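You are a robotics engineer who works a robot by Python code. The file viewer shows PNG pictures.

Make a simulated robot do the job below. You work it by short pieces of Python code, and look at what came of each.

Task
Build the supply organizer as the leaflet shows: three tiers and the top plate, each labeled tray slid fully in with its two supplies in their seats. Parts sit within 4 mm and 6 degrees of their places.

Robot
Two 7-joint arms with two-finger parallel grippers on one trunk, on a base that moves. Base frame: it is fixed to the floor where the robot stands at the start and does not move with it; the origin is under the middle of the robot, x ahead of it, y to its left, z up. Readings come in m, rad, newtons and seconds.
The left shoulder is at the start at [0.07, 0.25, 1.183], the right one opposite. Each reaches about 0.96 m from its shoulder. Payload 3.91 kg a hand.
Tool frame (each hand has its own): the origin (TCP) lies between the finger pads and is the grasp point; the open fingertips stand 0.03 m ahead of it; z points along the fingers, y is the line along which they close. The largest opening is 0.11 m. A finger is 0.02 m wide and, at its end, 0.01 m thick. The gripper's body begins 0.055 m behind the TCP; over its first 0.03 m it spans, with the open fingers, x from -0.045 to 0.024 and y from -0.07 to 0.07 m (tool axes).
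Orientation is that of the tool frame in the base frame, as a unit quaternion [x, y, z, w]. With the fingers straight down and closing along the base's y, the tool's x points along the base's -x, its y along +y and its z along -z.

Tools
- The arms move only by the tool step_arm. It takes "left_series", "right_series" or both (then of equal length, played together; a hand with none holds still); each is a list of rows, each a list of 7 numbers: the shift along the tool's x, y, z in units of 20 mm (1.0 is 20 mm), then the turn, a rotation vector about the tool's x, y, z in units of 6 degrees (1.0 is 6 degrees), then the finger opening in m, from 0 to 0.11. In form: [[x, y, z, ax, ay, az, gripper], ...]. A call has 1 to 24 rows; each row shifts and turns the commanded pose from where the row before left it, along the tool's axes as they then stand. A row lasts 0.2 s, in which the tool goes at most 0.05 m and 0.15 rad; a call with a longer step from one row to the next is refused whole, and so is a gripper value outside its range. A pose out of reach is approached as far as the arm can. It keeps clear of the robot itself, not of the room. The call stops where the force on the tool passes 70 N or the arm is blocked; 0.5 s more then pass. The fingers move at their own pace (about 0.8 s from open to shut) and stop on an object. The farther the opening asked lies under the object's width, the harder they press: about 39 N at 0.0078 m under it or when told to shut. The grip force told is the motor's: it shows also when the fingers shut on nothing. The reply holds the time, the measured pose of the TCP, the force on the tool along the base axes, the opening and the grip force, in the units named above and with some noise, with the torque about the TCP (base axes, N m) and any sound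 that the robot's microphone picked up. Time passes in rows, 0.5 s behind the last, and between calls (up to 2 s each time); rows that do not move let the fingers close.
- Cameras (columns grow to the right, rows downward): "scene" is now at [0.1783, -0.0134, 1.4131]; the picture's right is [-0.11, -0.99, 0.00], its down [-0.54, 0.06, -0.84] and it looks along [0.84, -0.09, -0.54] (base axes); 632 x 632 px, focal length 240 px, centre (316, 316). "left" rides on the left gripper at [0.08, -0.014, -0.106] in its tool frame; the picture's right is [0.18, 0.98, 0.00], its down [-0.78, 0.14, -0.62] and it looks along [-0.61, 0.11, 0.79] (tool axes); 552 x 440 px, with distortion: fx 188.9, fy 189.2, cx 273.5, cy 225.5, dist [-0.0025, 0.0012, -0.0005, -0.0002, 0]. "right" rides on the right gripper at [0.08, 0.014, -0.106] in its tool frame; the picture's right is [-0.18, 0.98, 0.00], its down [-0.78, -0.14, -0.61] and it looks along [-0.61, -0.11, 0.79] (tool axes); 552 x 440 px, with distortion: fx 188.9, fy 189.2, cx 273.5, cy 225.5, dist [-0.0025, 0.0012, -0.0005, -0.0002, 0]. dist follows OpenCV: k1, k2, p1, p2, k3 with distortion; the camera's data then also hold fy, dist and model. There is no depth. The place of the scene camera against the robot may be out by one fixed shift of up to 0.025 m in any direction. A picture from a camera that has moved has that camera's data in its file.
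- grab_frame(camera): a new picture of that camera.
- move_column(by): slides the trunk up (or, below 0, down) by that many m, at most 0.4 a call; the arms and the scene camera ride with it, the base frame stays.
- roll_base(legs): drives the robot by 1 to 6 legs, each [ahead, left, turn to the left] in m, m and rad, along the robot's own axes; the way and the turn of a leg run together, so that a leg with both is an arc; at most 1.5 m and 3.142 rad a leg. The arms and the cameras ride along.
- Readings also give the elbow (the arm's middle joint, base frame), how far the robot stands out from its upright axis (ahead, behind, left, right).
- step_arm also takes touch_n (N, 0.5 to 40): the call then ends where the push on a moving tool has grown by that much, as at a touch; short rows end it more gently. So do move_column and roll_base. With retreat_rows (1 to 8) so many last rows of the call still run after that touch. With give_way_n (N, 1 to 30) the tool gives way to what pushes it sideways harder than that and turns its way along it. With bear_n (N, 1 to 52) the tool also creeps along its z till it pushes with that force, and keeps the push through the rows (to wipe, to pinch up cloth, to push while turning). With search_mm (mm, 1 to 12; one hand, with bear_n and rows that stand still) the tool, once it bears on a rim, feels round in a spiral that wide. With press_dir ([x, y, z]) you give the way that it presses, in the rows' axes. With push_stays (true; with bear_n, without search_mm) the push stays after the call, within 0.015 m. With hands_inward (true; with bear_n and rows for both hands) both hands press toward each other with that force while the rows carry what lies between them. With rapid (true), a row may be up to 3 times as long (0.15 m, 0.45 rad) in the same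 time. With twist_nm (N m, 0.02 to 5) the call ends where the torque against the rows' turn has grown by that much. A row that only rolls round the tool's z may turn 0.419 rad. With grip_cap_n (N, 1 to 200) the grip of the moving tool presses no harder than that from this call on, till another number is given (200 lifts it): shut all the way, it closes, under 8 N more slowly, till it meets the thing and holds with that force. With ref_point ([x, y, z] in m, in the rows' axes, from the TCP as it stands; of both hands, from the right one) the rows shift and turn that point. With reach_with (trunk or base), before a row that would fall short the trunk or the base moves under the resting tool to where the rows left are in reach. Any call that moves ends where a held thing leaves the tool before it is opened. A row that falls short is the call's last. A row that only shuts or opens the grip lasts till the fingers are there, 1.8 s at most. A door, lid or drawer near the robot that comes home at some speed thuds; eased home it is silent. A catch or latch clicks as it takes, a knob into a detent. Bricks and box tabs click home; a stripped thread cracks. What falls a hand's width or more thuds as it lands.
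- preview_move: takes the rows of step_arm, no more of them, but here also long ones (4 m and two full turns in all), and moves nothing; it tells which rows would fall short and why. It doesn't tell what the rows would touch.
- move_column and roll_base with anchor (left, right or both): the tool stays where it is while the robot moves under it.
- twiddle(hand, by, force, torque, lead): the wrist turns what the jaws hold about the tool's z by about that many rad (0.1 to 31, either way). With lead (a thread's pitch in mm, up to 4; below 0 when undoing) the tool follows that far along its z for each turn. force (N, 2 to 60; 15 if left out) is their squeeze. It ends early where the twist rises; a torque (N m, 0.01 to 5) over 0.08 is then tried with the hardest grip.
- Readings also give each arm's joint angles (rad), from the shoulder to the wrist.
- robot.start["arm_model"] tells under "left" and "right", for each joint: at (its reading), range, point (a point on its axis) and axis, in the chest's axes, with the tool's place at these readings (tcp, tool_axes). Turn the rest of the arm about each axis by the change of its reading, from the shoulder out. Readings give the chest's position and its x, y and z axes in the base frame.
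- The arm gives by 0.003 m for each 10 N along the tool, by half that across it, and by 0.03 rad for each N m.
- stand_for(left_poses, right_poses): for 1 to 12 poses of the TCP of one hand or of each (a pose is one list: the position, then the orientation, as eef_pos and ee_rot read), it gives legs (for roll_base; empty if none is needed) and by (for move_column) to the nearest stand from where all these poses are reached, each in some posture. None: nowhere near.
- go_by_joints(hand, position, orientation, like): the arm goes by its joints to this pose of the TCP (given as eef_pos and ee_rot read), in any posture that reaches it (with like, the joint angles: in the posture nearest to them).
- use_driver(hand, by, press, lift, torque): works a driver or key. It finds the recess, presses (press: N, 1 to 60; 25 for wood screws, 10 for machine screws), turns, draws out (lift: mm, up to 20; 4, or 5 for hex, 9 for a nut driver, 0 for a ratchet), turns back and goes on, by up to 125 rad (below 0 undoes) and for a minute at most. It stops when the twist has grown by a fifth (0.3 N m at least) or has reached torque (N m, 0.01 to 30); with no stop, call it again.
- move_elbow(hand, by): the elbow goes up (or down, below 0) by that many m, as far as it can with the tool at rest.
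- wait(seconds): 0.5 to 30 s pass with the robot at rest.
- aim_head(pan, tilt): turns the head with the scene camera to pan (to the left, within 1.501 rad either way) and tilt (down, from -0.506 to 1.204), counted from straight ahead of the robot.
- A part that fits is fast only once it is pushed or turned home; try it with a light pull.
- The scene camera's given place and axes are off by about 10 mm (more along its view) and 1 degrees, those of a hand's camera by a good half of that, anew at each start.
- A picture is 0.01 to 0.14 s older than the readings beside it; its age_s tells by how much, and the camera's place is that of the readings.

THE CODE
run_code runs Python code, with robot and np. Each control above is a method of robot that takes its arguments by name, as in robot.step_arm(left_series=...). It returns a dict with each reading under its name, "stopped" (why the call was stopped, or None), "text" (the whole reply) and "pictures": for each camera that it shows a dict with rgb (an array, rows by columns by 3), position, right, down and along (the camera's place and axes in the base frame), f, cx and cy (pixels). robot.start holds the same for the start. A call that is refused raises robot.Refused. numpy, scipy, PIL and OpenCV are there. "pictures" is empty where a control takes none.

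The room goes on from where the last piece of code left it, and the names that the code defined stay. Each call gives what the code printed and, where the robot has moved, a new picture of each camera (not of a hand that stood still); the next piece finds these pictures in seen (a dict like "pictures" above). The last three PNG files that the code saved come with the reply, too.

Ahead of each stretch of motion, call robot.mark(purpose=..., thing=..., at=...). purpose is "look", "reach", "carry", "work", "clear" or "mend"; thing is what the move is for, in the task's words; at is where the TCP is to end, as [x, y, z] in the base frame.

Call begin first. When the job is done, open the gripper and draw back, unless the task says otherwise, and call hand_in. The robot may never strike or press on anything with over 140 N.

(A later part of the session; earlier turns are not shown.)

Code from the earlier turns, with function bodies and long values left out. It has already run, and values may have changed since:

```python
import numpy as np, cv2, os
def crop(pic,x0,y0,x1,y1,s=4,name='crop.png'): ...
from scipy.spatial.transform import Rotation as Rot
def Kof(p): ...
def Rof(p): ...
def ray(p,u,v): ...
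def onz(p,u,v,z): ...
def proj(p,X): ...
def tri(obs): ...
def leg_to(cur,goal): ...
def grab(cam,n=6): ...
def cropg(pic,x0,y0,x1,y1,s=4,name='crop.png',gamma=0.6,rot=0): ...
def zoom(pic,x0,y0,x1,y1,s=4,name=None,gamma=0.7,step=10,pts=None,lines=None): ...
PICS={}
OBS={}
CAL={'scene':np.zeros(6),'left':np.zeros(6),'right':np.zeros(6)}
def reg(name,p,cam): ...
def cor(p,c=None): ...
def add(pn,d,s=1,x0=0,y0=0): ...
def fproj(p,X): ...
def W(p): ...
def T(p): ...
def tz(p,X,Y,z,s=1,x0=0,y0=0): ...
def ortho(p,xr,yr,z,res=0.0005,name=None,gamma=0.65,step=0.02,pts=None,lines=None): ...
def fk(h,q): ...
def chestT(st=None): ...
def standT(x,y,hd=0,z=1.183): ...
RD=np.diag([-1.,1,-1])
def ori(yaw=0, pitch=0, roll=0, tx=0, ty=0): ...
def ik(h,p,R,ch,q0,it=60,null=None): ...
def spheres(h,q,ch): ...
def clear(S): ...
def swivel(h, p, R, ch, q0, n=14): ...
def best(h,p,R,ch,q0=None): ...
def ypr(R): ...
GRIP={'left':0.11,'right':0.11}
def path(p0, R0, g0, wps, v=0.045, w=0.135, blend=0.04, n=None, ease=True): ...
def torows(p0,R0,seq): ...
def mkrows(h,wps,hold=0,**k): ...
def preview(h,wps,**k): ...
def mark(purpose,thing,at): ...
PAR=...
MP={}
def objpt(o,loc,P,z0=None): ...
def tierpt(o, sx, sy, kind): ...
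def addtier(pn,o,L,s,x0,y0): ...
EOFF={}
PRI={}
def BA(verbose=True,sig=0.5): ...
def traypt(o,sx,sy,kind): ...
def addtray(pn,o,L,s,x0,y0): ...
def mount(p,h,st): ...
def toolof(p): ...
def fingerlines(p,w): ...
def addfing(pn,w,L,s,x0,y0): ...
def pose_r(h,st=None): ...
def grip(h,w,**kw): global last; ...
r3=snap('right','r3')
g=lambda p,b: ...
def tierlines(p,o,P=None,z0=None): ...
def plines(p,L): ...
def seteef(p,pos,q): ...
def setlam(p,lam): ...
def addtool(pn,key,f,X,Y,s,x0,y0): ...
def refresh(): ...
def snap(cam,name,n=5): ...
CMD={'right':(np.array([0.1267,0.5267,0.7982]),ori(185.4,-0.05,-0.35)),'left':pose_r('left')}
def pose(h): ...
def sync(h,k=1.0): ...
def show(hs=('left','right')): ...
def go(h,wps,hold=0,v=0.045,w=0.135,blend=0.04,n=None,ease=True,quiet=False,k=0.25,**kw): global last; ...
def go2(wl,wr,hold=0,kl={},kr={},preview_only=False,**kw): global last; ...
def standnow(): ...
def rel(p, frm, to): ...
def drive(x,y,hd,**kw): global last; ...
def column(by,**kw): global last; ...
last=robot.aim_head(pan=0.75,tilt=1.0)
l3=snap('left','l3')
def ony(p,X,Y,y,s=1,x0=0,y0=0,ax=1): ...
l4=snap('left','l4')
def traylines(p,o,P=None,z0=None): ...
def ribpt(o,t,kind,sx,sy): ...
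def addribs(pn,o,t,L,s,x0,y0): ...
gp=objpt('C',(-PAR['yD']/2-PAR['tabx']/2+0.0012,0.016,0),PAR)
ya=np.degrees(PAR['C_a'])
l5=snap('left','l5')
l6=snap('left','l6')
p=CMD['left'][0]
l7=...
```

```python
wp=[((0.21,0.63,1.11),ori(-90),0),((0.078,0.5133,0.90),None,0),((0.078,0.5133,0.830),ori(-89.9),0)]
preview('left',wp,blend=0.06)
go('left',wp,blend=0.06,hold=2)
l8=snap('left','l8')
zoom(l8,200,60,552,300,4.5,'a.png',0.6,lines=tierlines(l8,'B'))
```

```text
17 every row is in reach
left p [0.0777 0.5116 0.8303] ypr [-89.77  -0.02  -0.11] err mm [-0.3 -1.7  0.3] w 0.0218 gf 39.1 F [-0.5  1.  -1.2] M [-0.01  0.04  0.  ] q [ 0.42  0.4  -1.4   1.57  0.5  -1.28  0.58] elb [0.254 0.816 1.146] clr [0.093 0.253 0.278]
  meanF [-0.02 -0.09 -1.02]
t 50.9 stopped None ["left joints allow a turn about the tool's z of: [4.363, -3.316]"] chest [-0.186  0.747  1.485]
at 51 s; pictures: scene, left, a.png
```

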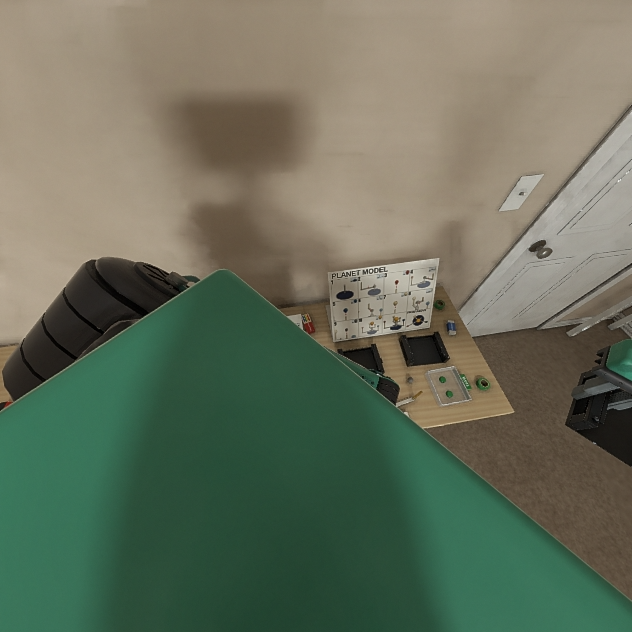

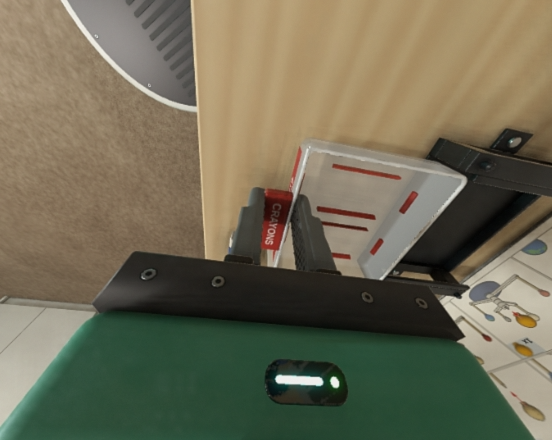

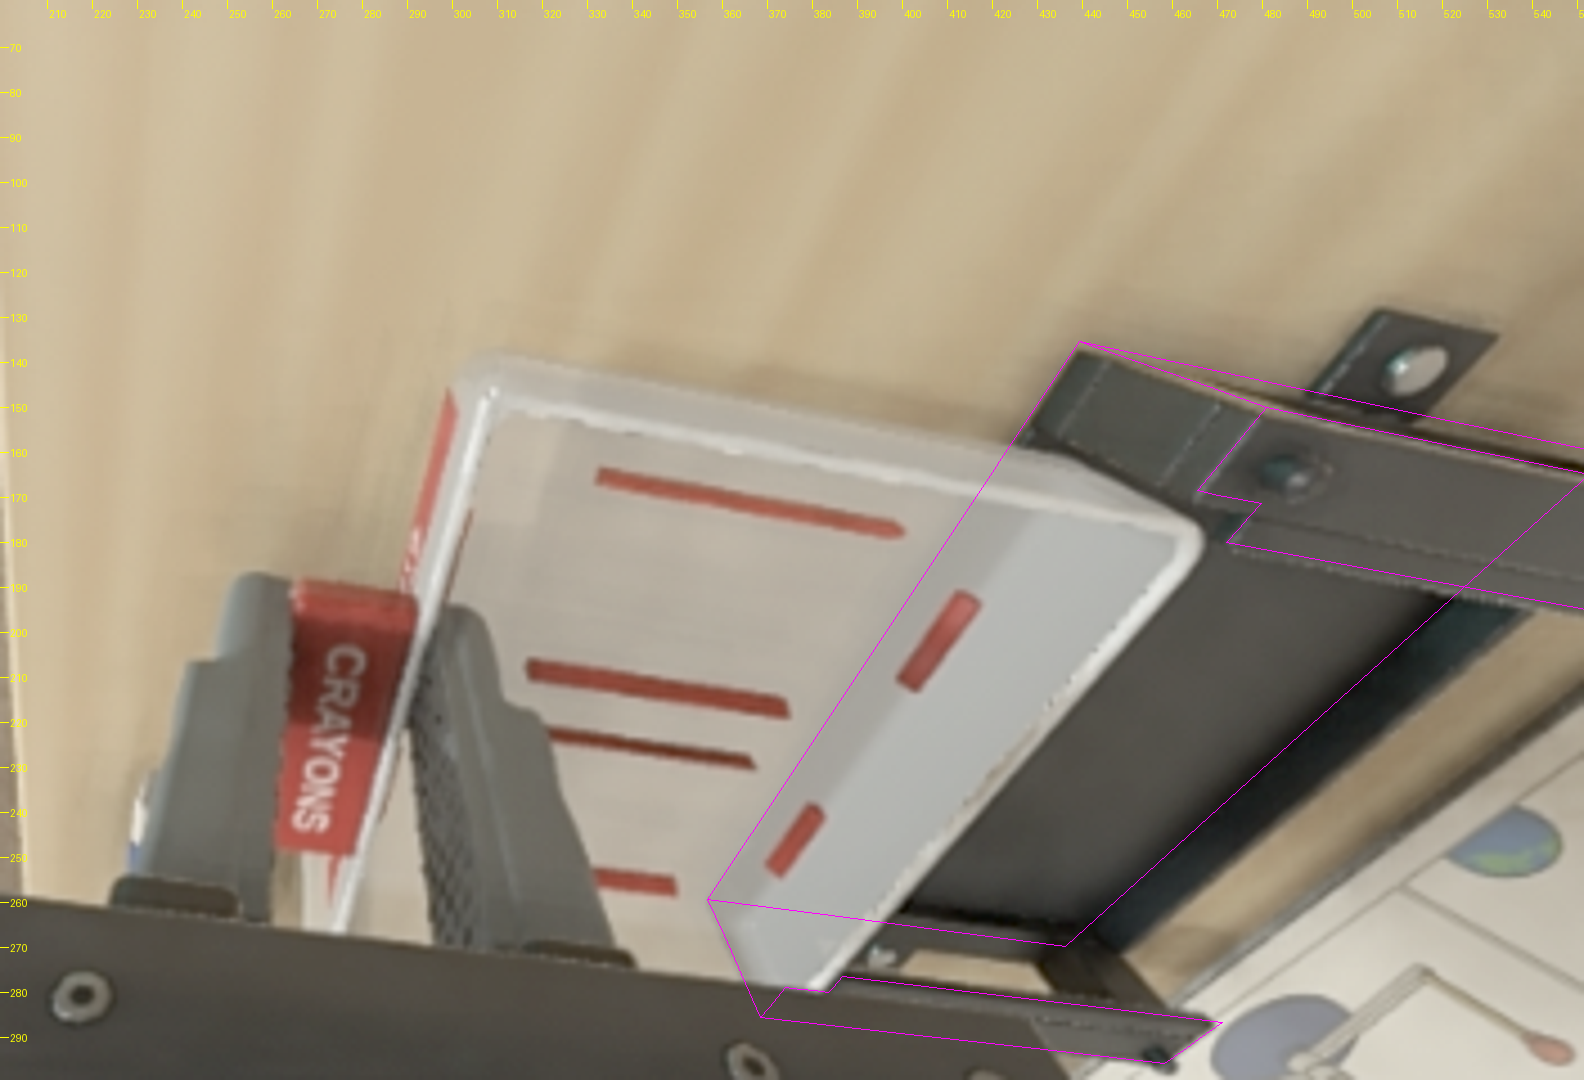

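```python
PAR.update(C2_x=PAR['C_x'],C2_y=PAR['C_y'],C2_a=PAR['C_a'])
addribs('l6','C2','c',[('o',-1,1,530,263),('o',1,1,802,312),('i',-1,1,468,434),('i',1,1,701,470),('i',1,-1,671,518),('o',1,-1,601,629),('e',1,1,835,410),('e',1,-1,707,587)],4,200,100)
addtray('l6','C2',[(-1,-1,'tab',243,597),(1,1,'t',1085,308),(-1,1,'b',412,138)],4,200,100)
add('l8',dict(lugL=(1418,370)),4.5,200,60)
addtier('l8','B',[(-1,1,'bo',1078,347),(-1,1,'to',1266,410),(-1,1,'ti',1201,496),(-1,1,'lip',1230,548),(1,-1,'to',1168,1066)],4.5,200,60)
BA()
def corE(n):
    p=PICS[n]; return cor(p,CAL[p['cam']]+EOFF.get(n,0))
def toolE(n):
    # tool pose implied by the adjusted picture pose
    return toolof(cor(PICS[n],EOFF.get(n,np.zeros(6))))
def objpose(o): return np.array([PAR[o+'_x'],PAR[o+'_y'],PAR.get(o+'_z',PAR['zt'])]),Rot.from_euler('z',PAR[o+'_a']).as_matrix()
def inhand(n,o):
    t,R=toolE(n); p,Q=objpose(o); return R.T@(p-t),R.T@Q
IH=inhand('l6','C2'); print('in hand',IH[0],ypr(IH[1]@RD) )
t,R=toolE('l8'); print('tool',t,ypr(R),'tray',t+R@IH[0],Rot.from_matrix(R@IH[1]).as_euler('ZYX',degrees=True))
xf=PAR['B_x']-PAR['tD']/2
for uv in [(195,600),(222,632),(215,592),(238,615)]: print('lip',ony(r3,*uv,xf+0.0115,3.5,ax=0)-[0,0,PAR['zt']])
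for uv in [(1110,360),(1222,400),(1266,410),(1078,347),(1030,432),(1045,440)]: print('post',ony(l8,*uv,xf,4.5,200,60,ax=0)-[0,0,PAR['zt']])
zoom(r3,20,110,180,230,9,'a.png',0.45); zoom(l8,410,120,500,200,14,'b.png',0.45)
```

```text
scene [-0.0095 -0.0023  0.0004  0.001  -0.0168  0.0126] +- [0.0052 0.0031 0.0021 0.0031 0.0029 0.0025]
left [-0.0028 -0.0008  0.0071 -0.0029 -0.0038  0.0001] +- [0.0006 0.0008 0.001  0.0021 0.0015 0.0016]
right [-0.0001  0.002   0.0066  0.0052  0.0064  0.0016] +- [0.0004 0.0007 0.001  0.0021 0.0013 0.0014]
zt=0.7605(1.2) tW=0.1541(0.3) tD=0.1184(0.4) tH=0.0402(0.3) tw=0.0128(0.2) tf=0.0015(0.6) lip=0.0066(0.2) lipx=0.0116(0.2) B_x=0.2624(0.4) B_y=0.4973(0.3) B_a=0.0032(2.0) A_x=0.0941(0.3) A_y=0.6321(0.4) A_a=3.2136(2.4) c1x=0.0051(0.8) c1y=0.0059(1.4) yW=0.1255(0.6) yD=0.1111(0.7) yH=0.0272(0.9) tabx=0.0202(0.5) tabw=0.0575(0.7) tabz=0.0259(0.9) G_x=0.1251(0.6) G_y=0.2017(0.7) G_a=1.5934(4.9) E_x=0.0997(0.7) E_y=0.9578(0.7) E_a=3.1120(7.0) fdy=0.0010(0.2) fz=0.0297(1.0) fx=0.0097(0.2) A2_x=0.1226(0.4) A2_y=0.5931(0.4) A2_a=3.2387(2.5) C_x=0.5091(0.6) C_y=0.9061(0.7) C_a=0.0645(3.4) c_ro=0.0466(0.3) c_ri=0.0074(0.2) c_rl=0.0279(0.2) c_re=0.0485(0.3) c_ry=0.0272(0.3) ribz=0.0031(0.9) C2_x=0.5106(0.8) C2_y=0.9061(0.8) C2_a=0.0651(4.1)
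l0 rms 0.13 []; l1 rms 0.3 []; l3 rms 0.34 [('C_-1_-1_t', [1.6, -0.2])]; l4 rms 0.31 []; l6 rms 0.94 [('C2_-1_-1_tab', [-4.2, -0.5])]; l8 rms 0.33 []; r0 rms 0.27 []; r1 rms 0.43 []; r2 rms 0.48 [('r2_f-11', [1.5, -0.0])]; r3 rms 0.63 [('erS1', [-1.7, 0.5]), ('B_-1_-1_lip', [1.5, -0.0])]; r5 rms 0.14 []; r6 rms 0.66 [('erS2', [-1.8, 0.2]), ('B_-1_1_to', [0.4, -1.4]), ('A2_-1_-1_lip', [-2.3, 0.7])]; s0 rms 0.28 []; s1 rms 0.35 [('c1', [-1.3, 0.0])]; 
in hand [-0.0147  0.0644  0.0444] [-90.12 179.97  -0.04]
tool [0.0776 0.5117 0.8299] [-89.75  -0.05  -0.13] tray [0.1421 0.4973 0.7854] [0.3701 0.1523 0.0887]
lip [0.2147 0.4351 0.0411]
lip [0.2147 0.4402 0.0417]
lip [0.2147 0.4352 0.0377]
lip [0.2147 0.4391 0.0376]
post [0.2032 0.5735 0.0086]
post [0.2032 0.5736 0.0328]
post [0.2032 0.5742 0.04  ]
post [0.2032 0.5737 0.0001]
post [0.2032 0.5587 0.0021]
post [0.2032 0.5586 0.0066]
at 51 s; pictures: a.png, b.png
```

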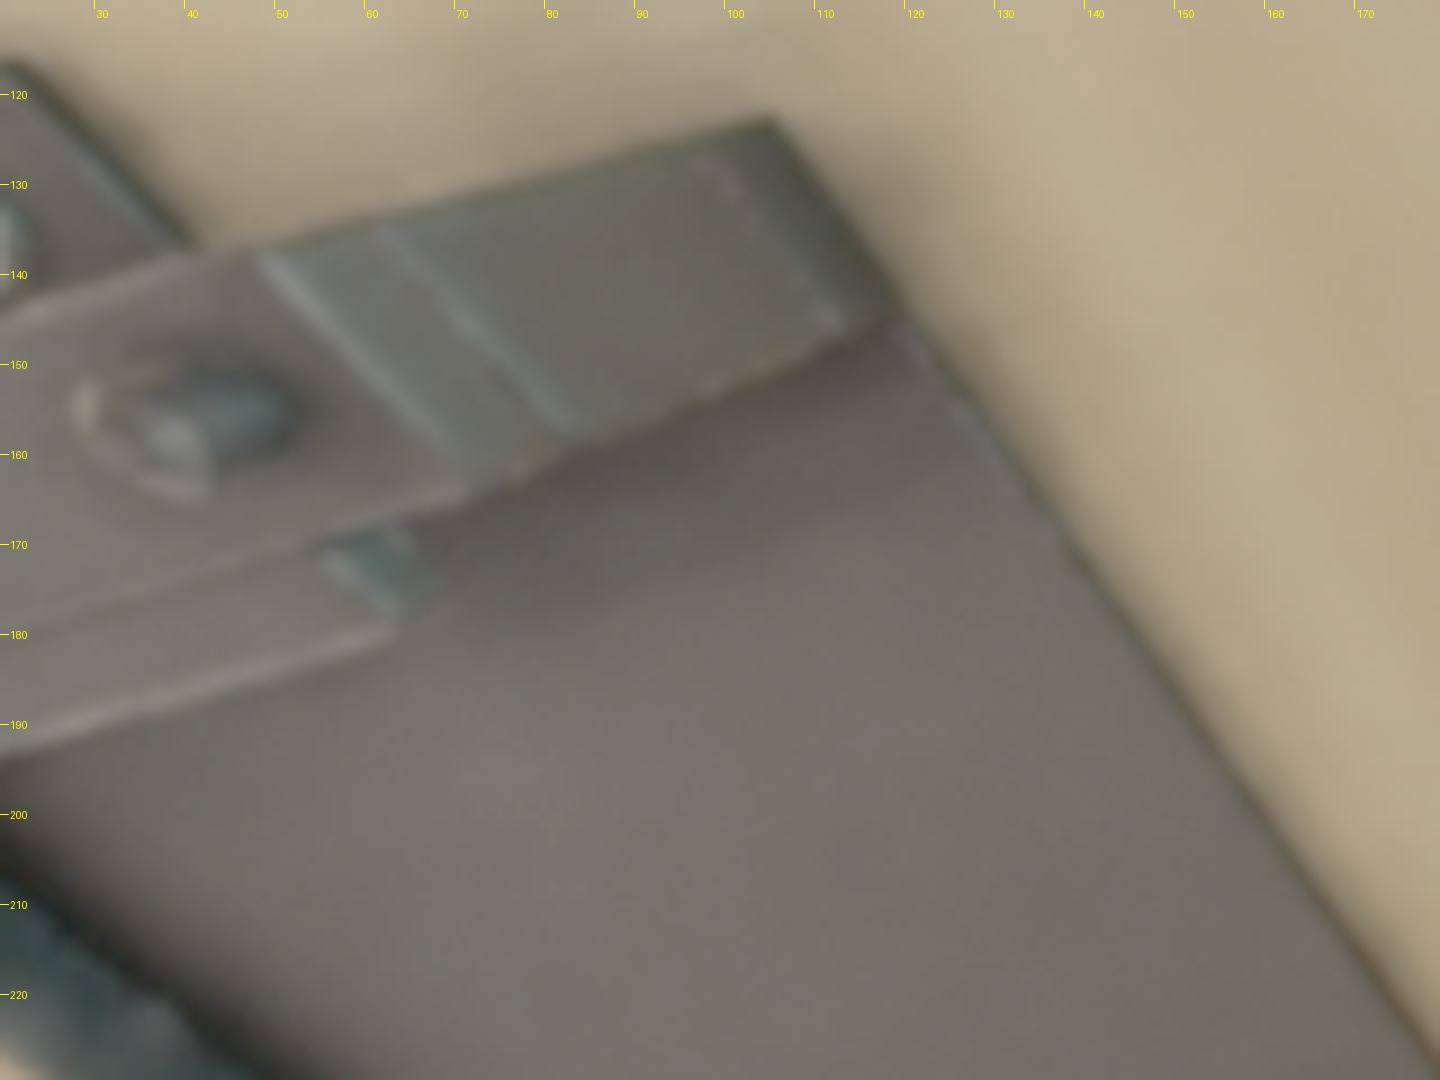

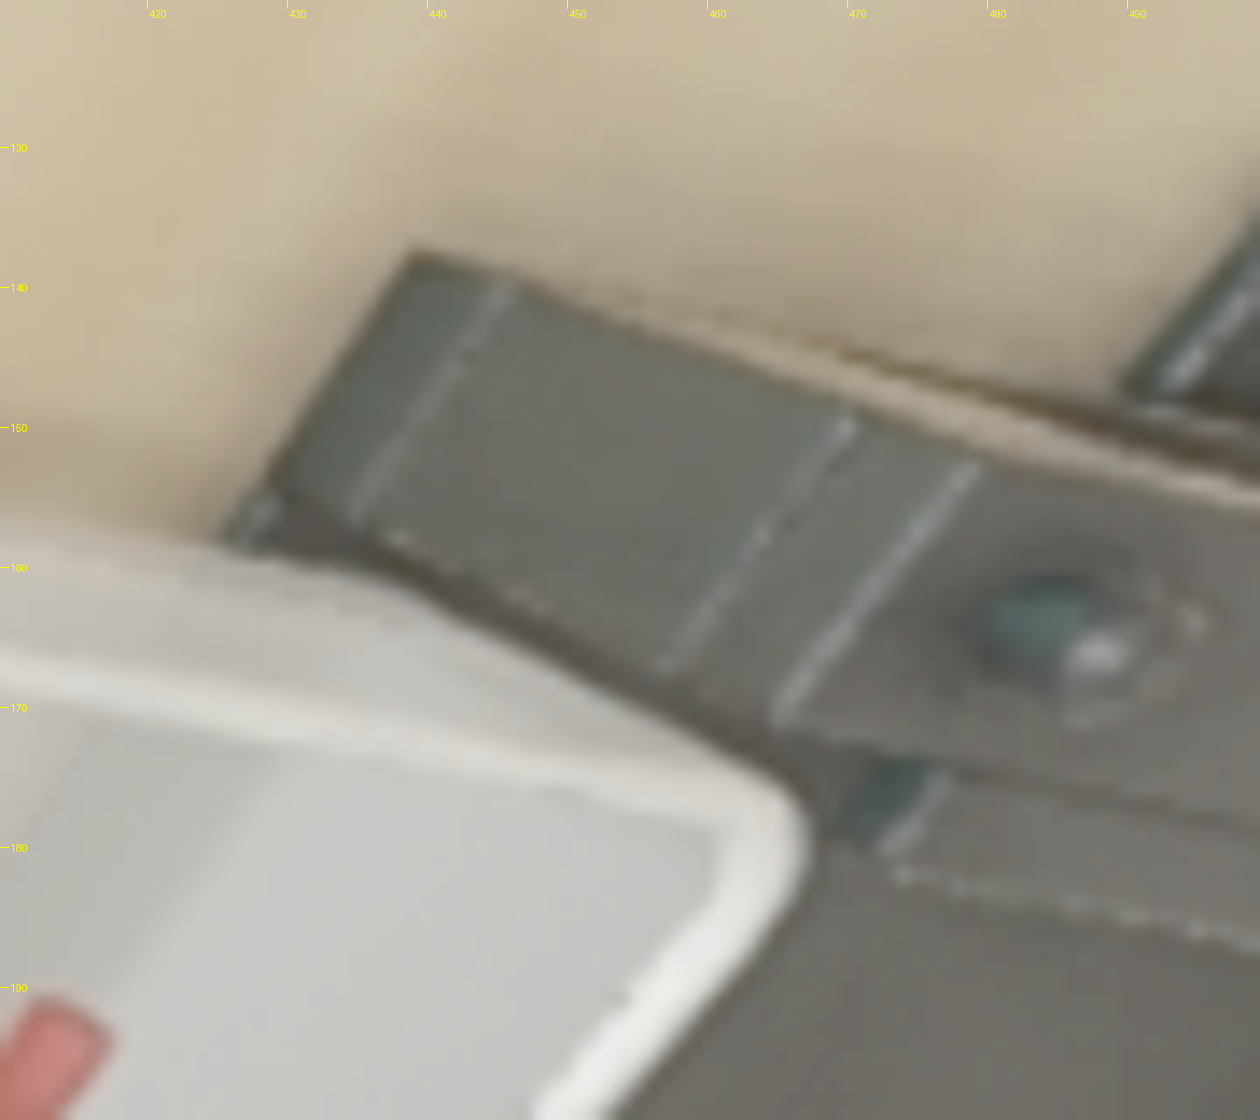

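```python
del OBS['C2_-1_-1_tab']
sync('left',0.5)
mark('work','red tray, slide into the base tier',(0.198,0.512,0.809))
go('left',[((0.0785,0.5118,0.811),ori(-89.92),0),((0.10,0.5119,0.810),None,0),((0.185,0.5121,0.8097),None,0),((0.204,0.5122,0.809),None,0)],v=0.008,blend=0.004,ease=False,touch_n=7)
l9=snap('left','l9')
zoom(l9,200,60,552,300,4.5,'a.png',0.6,lines=tierlines(l9,'B'))
```

```text
left p [0.0792 0.5126 0.823 ] ypr [-89.77  -0.02  -0.11] err mm [-124.8    0.4   14. ] w 0.0218 gf 38.8 F [ 0.2  0.2 -1. ] M [-0.03  0.03 -0.02] q [ 0.42  0.4  -1.4   1.55  0.5  -1.27  0.57] elb [0.251 0.812 1.144] clr [0.093 0.25  0.281]
t 52.0 stopped stopped in row 2 (left hand): the force on the tool changed by as much as was asked; the commanded pose now lies on the row's line, as far along as the tool got ["left joints allow a turn about the tool's z of: [4.363, -3.316]", "stopped in row 2 (left hand): the force on the tool changed by as much as was asked; the commanded pose now lies on the row's line, as far along as the tool got"] chest [-0.186  0.747  1.485]
at 52 s; pictures: scene, left, a.png
```

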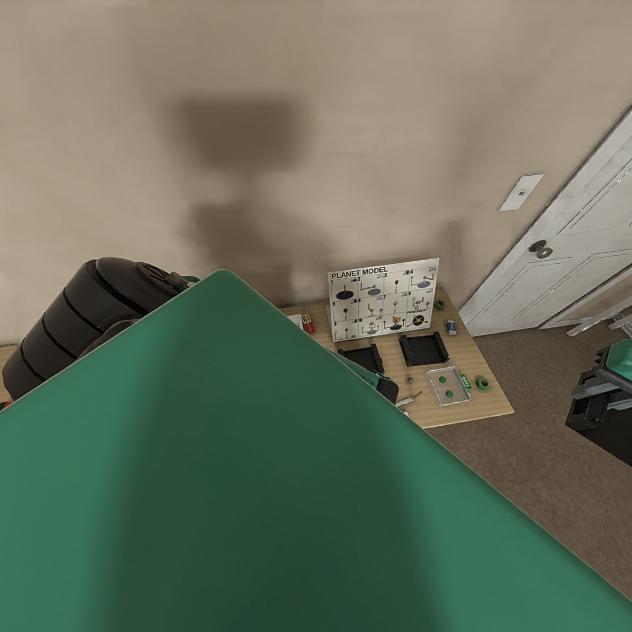

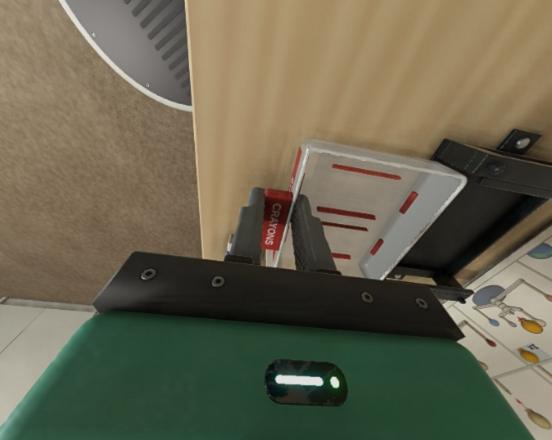

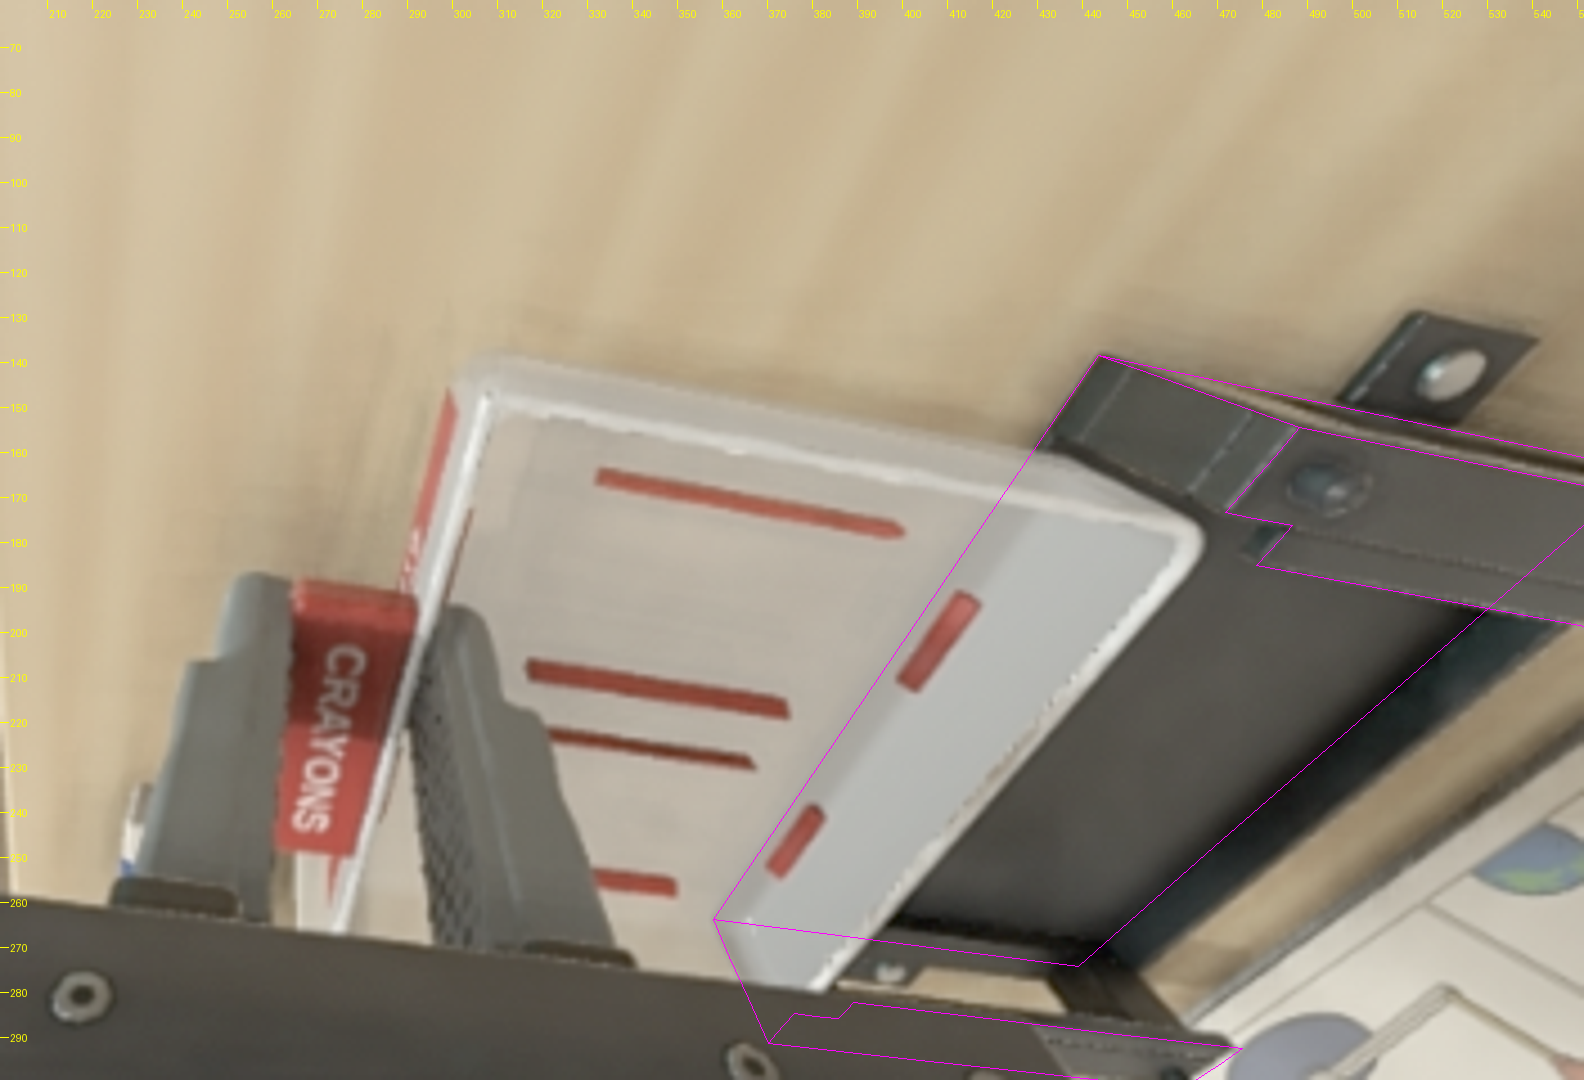

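```python
mark('work','red tray, slide into the base tier',(0.198,0.512,0.809))
go('left',[((0.082,0.512,0.825),ori(-89.92),0),((0.090,0.5119,0.8245),None,0),((0.0905,0.5119,0.8105),None,0),((0.10,0.5119,0.810),None,0),((0.185,0.5121,0.8097),None,0),((0.204,0.5122,0.809),None,0)],v=0.006,blend=0.002,ease=False,touch_n=7)
l9=snap('left','l9')
zoom(l9,200,60,552,300,4.5,'a.png',0.6,lines=tierlines(l9,'B'))
```

```text
left p [0.2    0.5121 0.8098] ypr [-90.13  -0.09   0.13] err mm [-4.  -0.1  0.8] w 0.0218 gf 39.0 F [-1.6 -0.1 -0.7] M [-0.05  0.12  0.05] q [ 0.49  0.51 -1.35  1.44  0.65 -1.14  0.35] elb [0.299 0.828 1.171] clr [0.08  0.139 0.236]
t 58.3 stopped stopped in row 24 (left hand): the force on the tool changed by as much as was asked; the commanded pose now lies on the row's line, as far along as the tool got ["left joints allow a turn about the tool's z of: [4.014, -3.491]", "stopped in row 24 (left hand): the force on the tool changed by as much as was asked; the commanded pose now lies on the row's line, as far along as the tool got"] chest [-0.185  0.747  1.485]
at 58 s; pictures: scene, left, a.png
```

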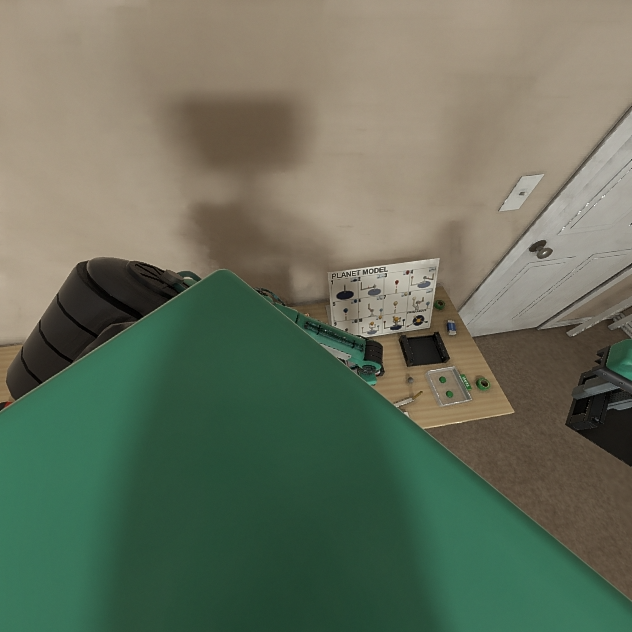

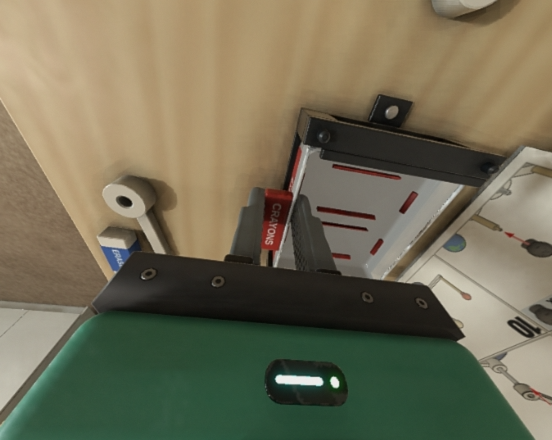

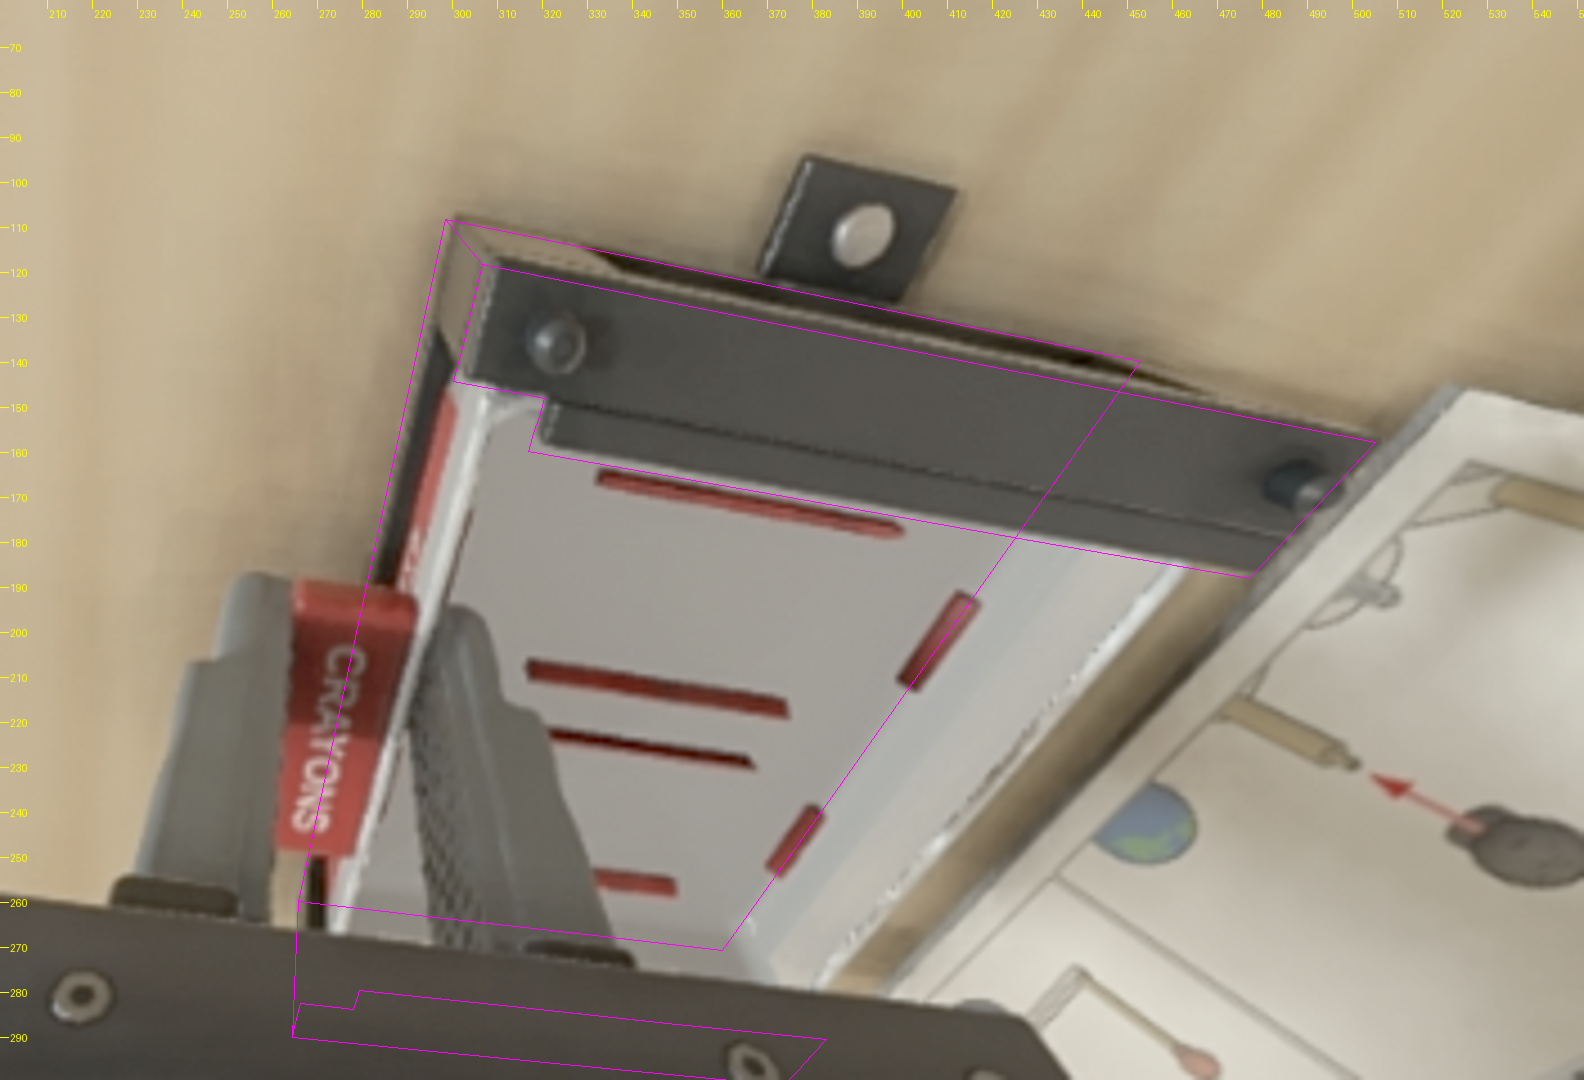

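```python
p=CMD['left'][0].copy()
mark('clear','red tray',(p[0],p[1],0.87))
go('left',[((p[0],p[1],p[2]-0.0015),None,0)],quiet=True)
grip('left',0.036)
p=CMD['left'][0].copy()
go('left',[((p[0],p[1],0.875),None,0.04)],hold=1)
l10=snap('left','l10')
zoom(l10,230,60,480,280,5,'a.png',0.7); zoom(l3,262,165,312,195,20,'b.png',0.9); zoom(l7,270,0,355,50,14,'c.png',0.9)
```

```text
left p [0.2008 0.5109 0.8087] ypr [-90.02  -0.18   0.27] err mm [ 1.1 -1.   0.1] w 0.0362 gf 0.0 F [-0.5  0.  -0.2] M [ 0.03 -0.02 -0.05] q [ 0.49  0.51 -1.35  1.43  0.65 -1.14  0.35] elb [0.3   0.829 1.171] clr [0.078 0.136 0.235]
  meanF [-0.64  0.07  0.32]
t 59.4 stopped None ["left joints allow a turn about the tool's z of: [4.014, -3.491]"] chest [-0.184  0.746  1.485]
left p [0.2    0.5118 0.8762] ypr [-90.13  -0.07   0.25] err mm [ 0.3 -0.2  1.2] w 0.04 gf 0.0 F [-0.5  0.3  0.6] M [-0.01 -0.01  0.03] q [ 0.52  0.59 -1.32  1.64  0.68 -1.27  0.4 ] elb [0.324 0.841 1.187] clr [0.094 0.169 0.212]
t 60.6 stopped None ["left joints allow a turn about the tool's z of: [4.014, -3.491]"] chest [-0.184  0.746  1.485]
at 61 s; pictures: scene, left, a.png, b.png, c.png
```

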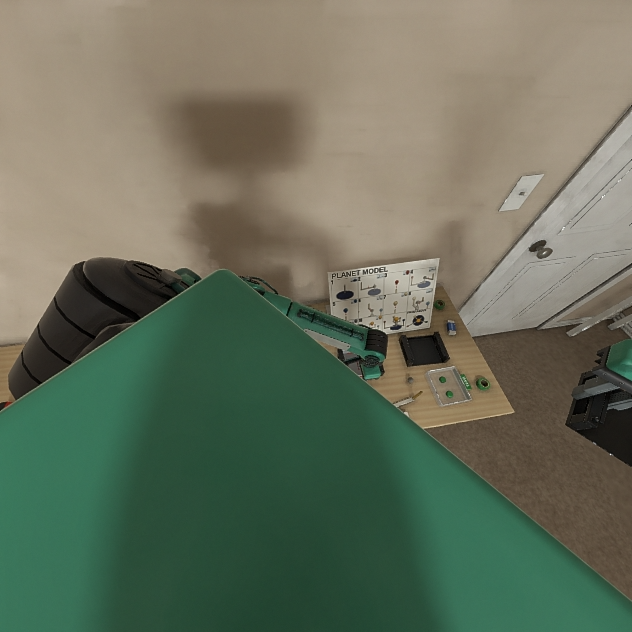

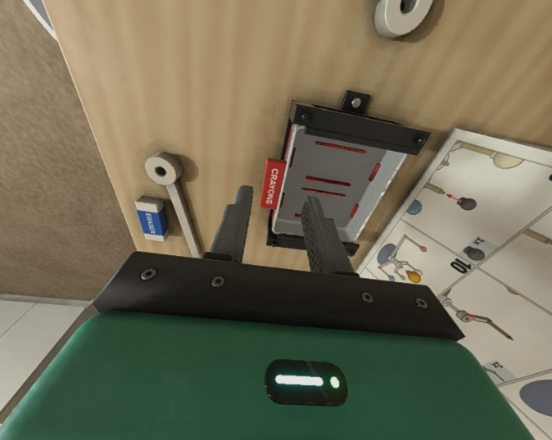

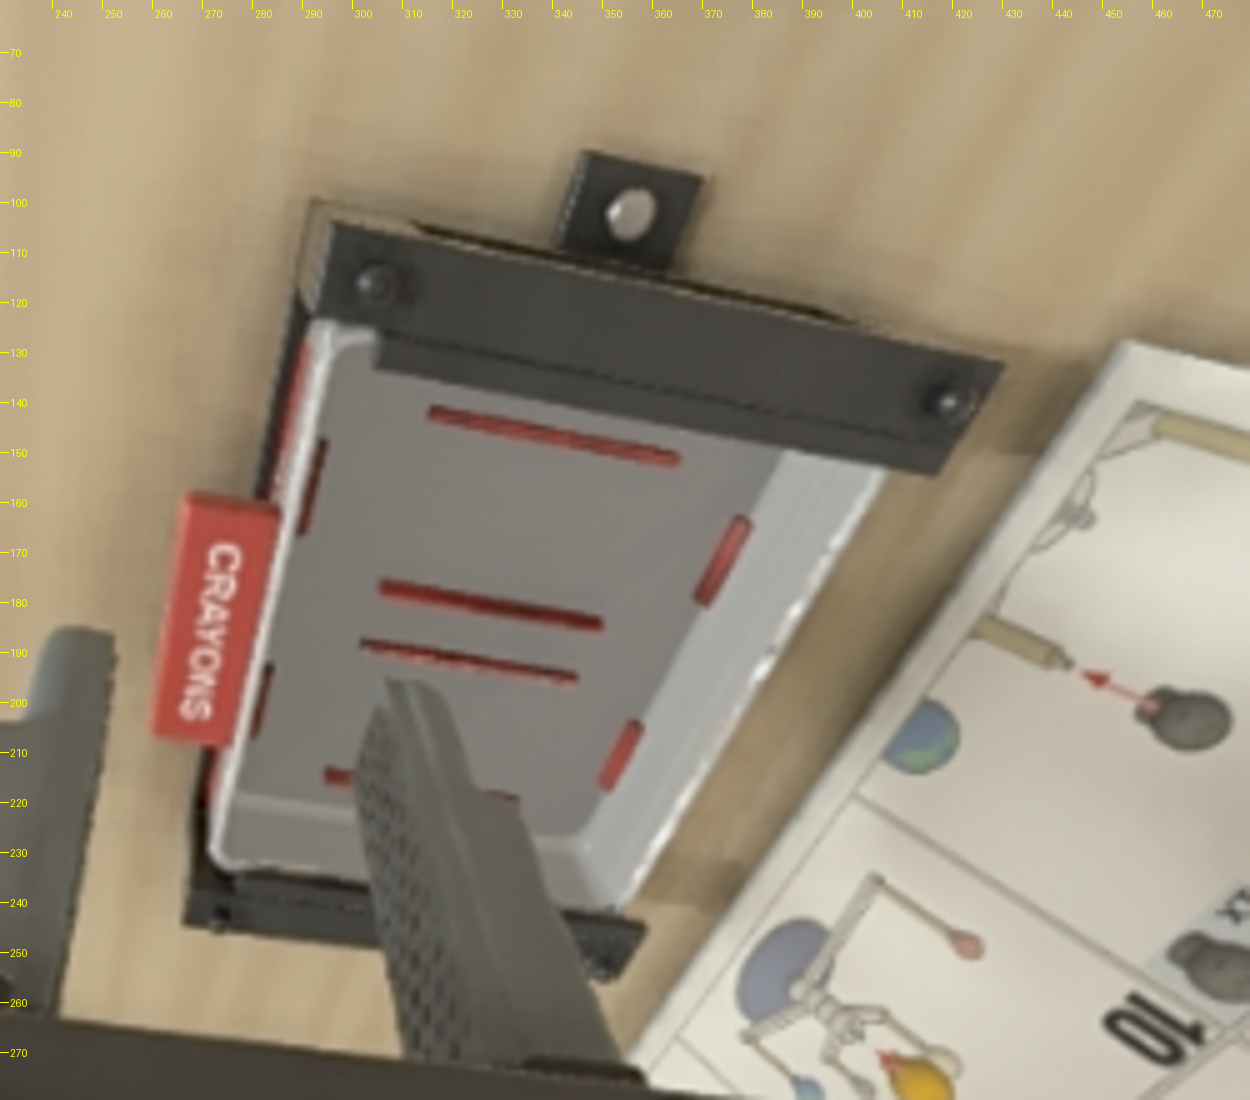

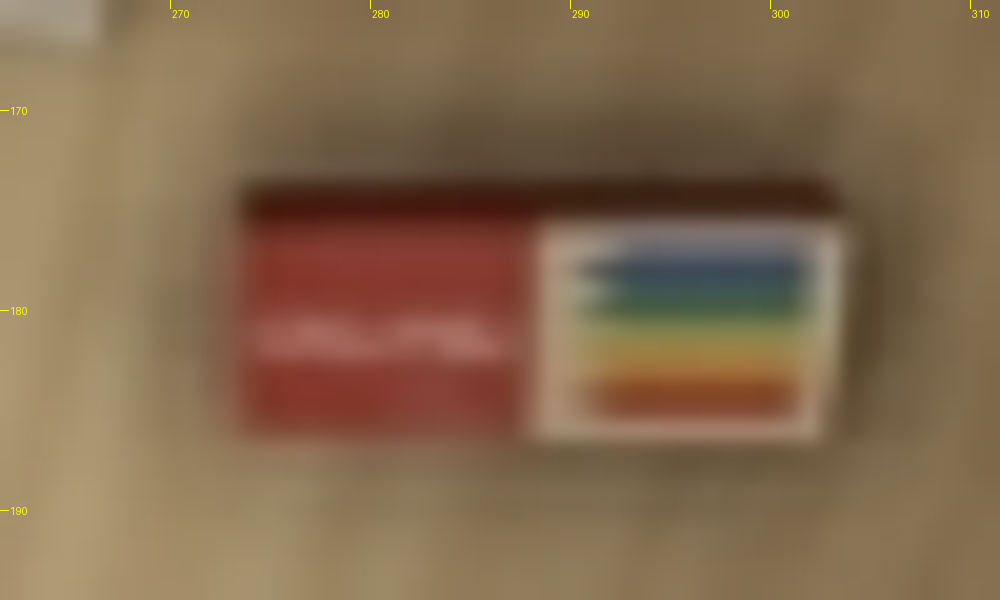

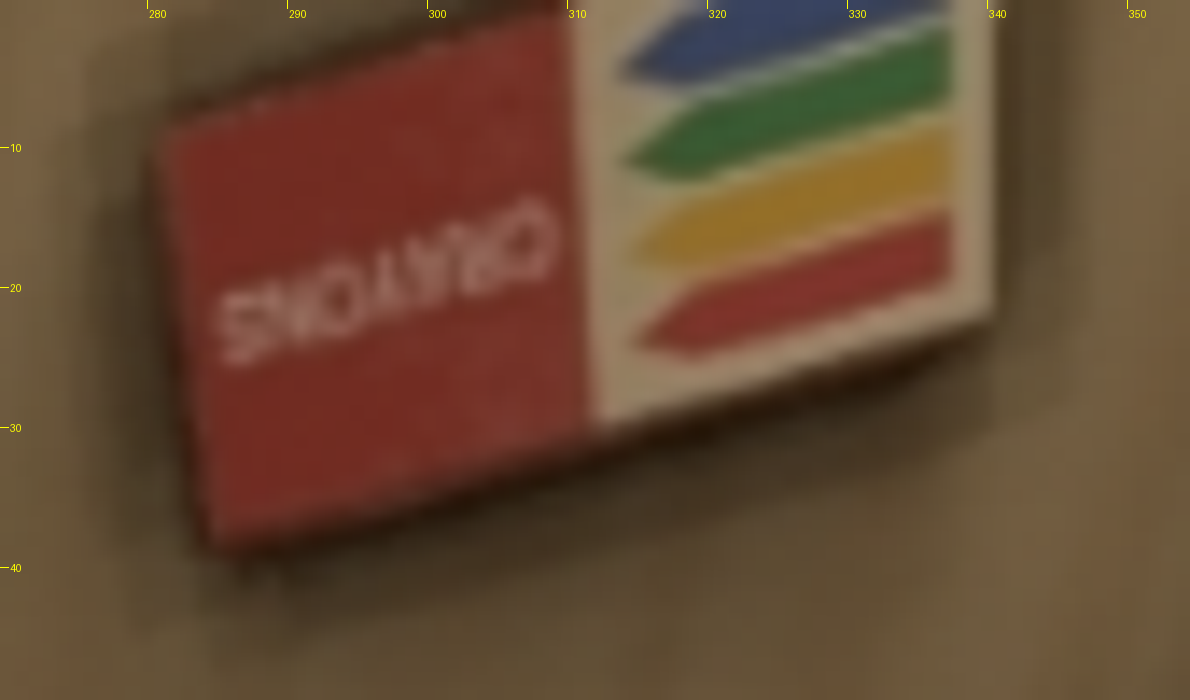

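```python
PAR.update(C3_x=0.2635,C3_y=0.4973,C3_a=0.,C3_z=0.7635,pegx=0.051,pegy=0.0705,pegh=0.005,kL=0.092,kW=0.035,kH=0.018,K1_x=0.475,K1_y=0.678,K1_a=0.17,K2_x=0.49,K2_y=1.06,K2_a=0.35)
PRI['c3z']=(lambda P:P['C3_z']-P['zt']-P['tf'],0.0003); PRI['tf']=(lambda P:P['tf']-0.003,0.0004)
def addpeg(pn,o,L,s,x0,y0):
    for sx,sy,X,Y in L:
        k=f'{o}_peg_{sx}_{sy}'; MP[k]=lambda P,sx=sx,sy=sy:objpt(o,(sx*P['pegx'],sy*P['pegy'],P['tH']+P['pegh']),P); add(pn,{k:(X,Y)},s,x0,y0)
def addbox(pn,o,t,L,s,x0,y0):
    for sx,sy,top,X,Y in L:
        k=f'{o}_{sx}_{sy}_{top}'; MP[k]=lambda P,sx=sx,sy=sy,top=top:objpt(o,(sx*P[t+'L']/2,sy*P[t+'W']/2,top*P[t+'H']),P); add(pn,{k:(X,Y)},s,x0,y0)
addtier('l10','B',[(-1,1,'to',331,222),(1,1,'to',1006,364),(-1,1,'lip',373,368),(-1,-1,'to',182,925),(-1,1,'bo',313,198)],5,230,60); add('l10',dict(lugL=(631,213),plBL=(1125,338)),5,230,60)
addribs('l10','C3','c',[('o',-1,1,429,412),('o',1,1,681,459),('i',-1,1,379,587),('i',1,1,603,624),('i',-1,-1,361,642),('i',1,-1,578,679),('o',-1,-1,325,775),('e',1,1,723,562),('e',1,-1,621,755)],5,230,60)
addpeg('l10','B',[(-1,1,378,284),(1,1,957,403)],5,230,60); addpeg('l9','B',[(-1,1,560,347),(1,1,1315,495)],4.5,200,60); addpeg('l8','B',[(-1,1,1305,478)],4.5,200,60)
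addtier('l9','B',[(-1,1,'to',497,260),(1,1,'to',1380,441),(-1,1,'lip',540,447),(-1,1,'bo',455,213)],4.5,200,60); add('l9',dict(lugL=(862,235)),4.5,200,60)
addbox('l3','K1','k',[(-1,1,1,240,222),(-1,-1,1,238,440),(1,1,1,848,220),(1,-1,1,822,442),(-1,1,0,240,180),(1,1,0,835,178)],20,262,165)
addbox('l7','K2','k',[(-1,1,1,160,130),(-1,-1,1,208,535),(1,-1,1,995,312)],14,270,0)
BA()
def check(h,wps,pts=None,**k):
    seq=path(*CMD[h],GRIP[h],wps,**k); q=np.array(last[h+'_joint angles']); ch=chestT(); out=[]
    for p,R,g in seq:
        q,ok=ik(h,p,R,ch,q); S=spheres(h,q,ch)
        F=[[*(p+R@[0,sy*(g/2+0.008),z]),0.012] for sy in (1,-1) for z in (0.022,0,-0.03)]+[[*(p+R@np.array(a[:3])),a[3]] for a in (pts or [])]
        out.append((*clear(np.r_[S,F]),ok))
    out=np.array(out); print(len(seq),'rows; min clr',out[:,:3].min(0).round(3),'at',out[:,:3].argmin(0),'ik',out[:,3].all(),'q',q.round(2))
k1,_=objpose('K1'); a1=np.degrees(PAR['K1_a'])
wp=[((0.215,0.55,0.95),ori(-65),0.05),((0.28,0.63,1.01),ori(-20),0.055),((0.46,0.675,1.01),ori(a1),0.055),((k1[0],k1[1],0.875),None,0.055)]
check('left',wp); preview('left',wp)
```

```text
scene [-0.0088 -0.0023  0.0004  0.0007 -0.0176  0.0129] +- [0.0049 0.0031 0.0021 0.0031 0.0029 0.0025]
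left [-0.0037 -0.0007  0.0071 -0.0018 -0.0016 -0.0004] +- [0.0005 0.0008 0.001  0.002  0.0014 0.0015]
right [-0.0002  0.002   0.007   0.0061  0.0067  0.0019] +- [0.0004 0.0008 0.001  0.0021 0.0013 0.0014]
zt=0.7600(1.2) tW=0.1542(0.3) tD=0.1185(0.3) tH=0.0403(0.3) tw=0.0128(0.2) tf=0.0025(0.5) lip=0.0066(0.2) lipx=0.0117(0.2) B_x=0.2626(0.4) B_y=0.4974(0.3) B_a=0.0016(1.7) A_x=0.0942(0.3) A_y=0.6323(0.4) A_a=3.2137(2.4) c1x=0.0051(0.8) c1y=0.0058(1.4) yW=0.1253(0.6) yD=0.1110(0.7) yH=0.0279(0.9) tabx=0.0208(0.5) tabw=0.0573(0.6) tabz=0.0252(1.0) G_x=0.1251(0.6) G_y=0.2019(0.6) G_a=1.5953(4.9) E_x=0.0993(0.7) E_y=0.9579(0.7) E_a=3.1141(6.5) fdy=0.0009(0.2) fz=0.0297(1.0) fx=0.0097(0.2) A2_x=0.1228(0.4) A2_y=0.5932(0.4) A2_a=3.2386(2.6) C_x=0.5089(0.6) C_y=0.9065(0.6) C_a=0.0665(3.4) c_ro=0.0465(0.2) c_ri=0.0074(0.2) c_rl=0.0280(0.2) c_re=0.0485(0.3) c_ry=0.0271(0.2) ribz=0.0040(0.8) C2_x=0.5098(0.7) C2_y=0.9063(0.7) C2_a=0.0640(3.6) C3_x=0.2638(0.6) C3_y=0.4962(0.6) C3_a=0.0015(5.5) C3_z=0.7625(1.3) pegx=0.0508(0.3) pegy=0.0704(0.2) pegh=0.0050(0.3) kL=0.0920(1.1) kW=0.0338(0.9) kH=0.0184(3.6) K1_x=0.4760(1.0) K1_y=0.6728(1.5) K1_a=0.2016(16.0) K2_x=0.4861(1.1) K2_y=1.0637(1.3) K2_a=0.3869(9.6)
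l0 rms 0.14 []; l1 rms 0.32 []; l10 rms 0.24 []; l3 rms 0.32 [('C_-1_-1_t', [1.7, -0.2])]; l4 rms 0.34 []; l6 rms 0.23 []; l7 rms 0.18 []; l8 rms 0.42 []; l9 rms 0.28 []; r0 rms 0.28 []; r1 rms 0.44 [('G_-1_1_t', [-0.1, 1.3])]; r2 rms 0.53 [('r2_f-11', [1.6, -0.0])]; r3 rms 0.57 [('erS1', [-1.6, 0.5]), ('B_-1_-1_lip', [1.3, 0.0])]; r5 rms 0.14 []; r6 rms 0.69 [('erS2', [-1.9, 0.3]), ('B_-1_1_to', [0.3, -1.7]), ('A2_-1_-1_lip', [-2.1, 0.8])]; s0 rms 0.27 []; s1 rms 0.34 [('c1', [-1.3, 0.1])]; 
18 rows; min clr [0.006 0.009 0.06 ] at [11 17 17] ik True q [ 0.28  0.9  -0.77  1.37  0.95 -1.11  1.41]
18 every row is in reach
at 61 s; pictures: scene
```

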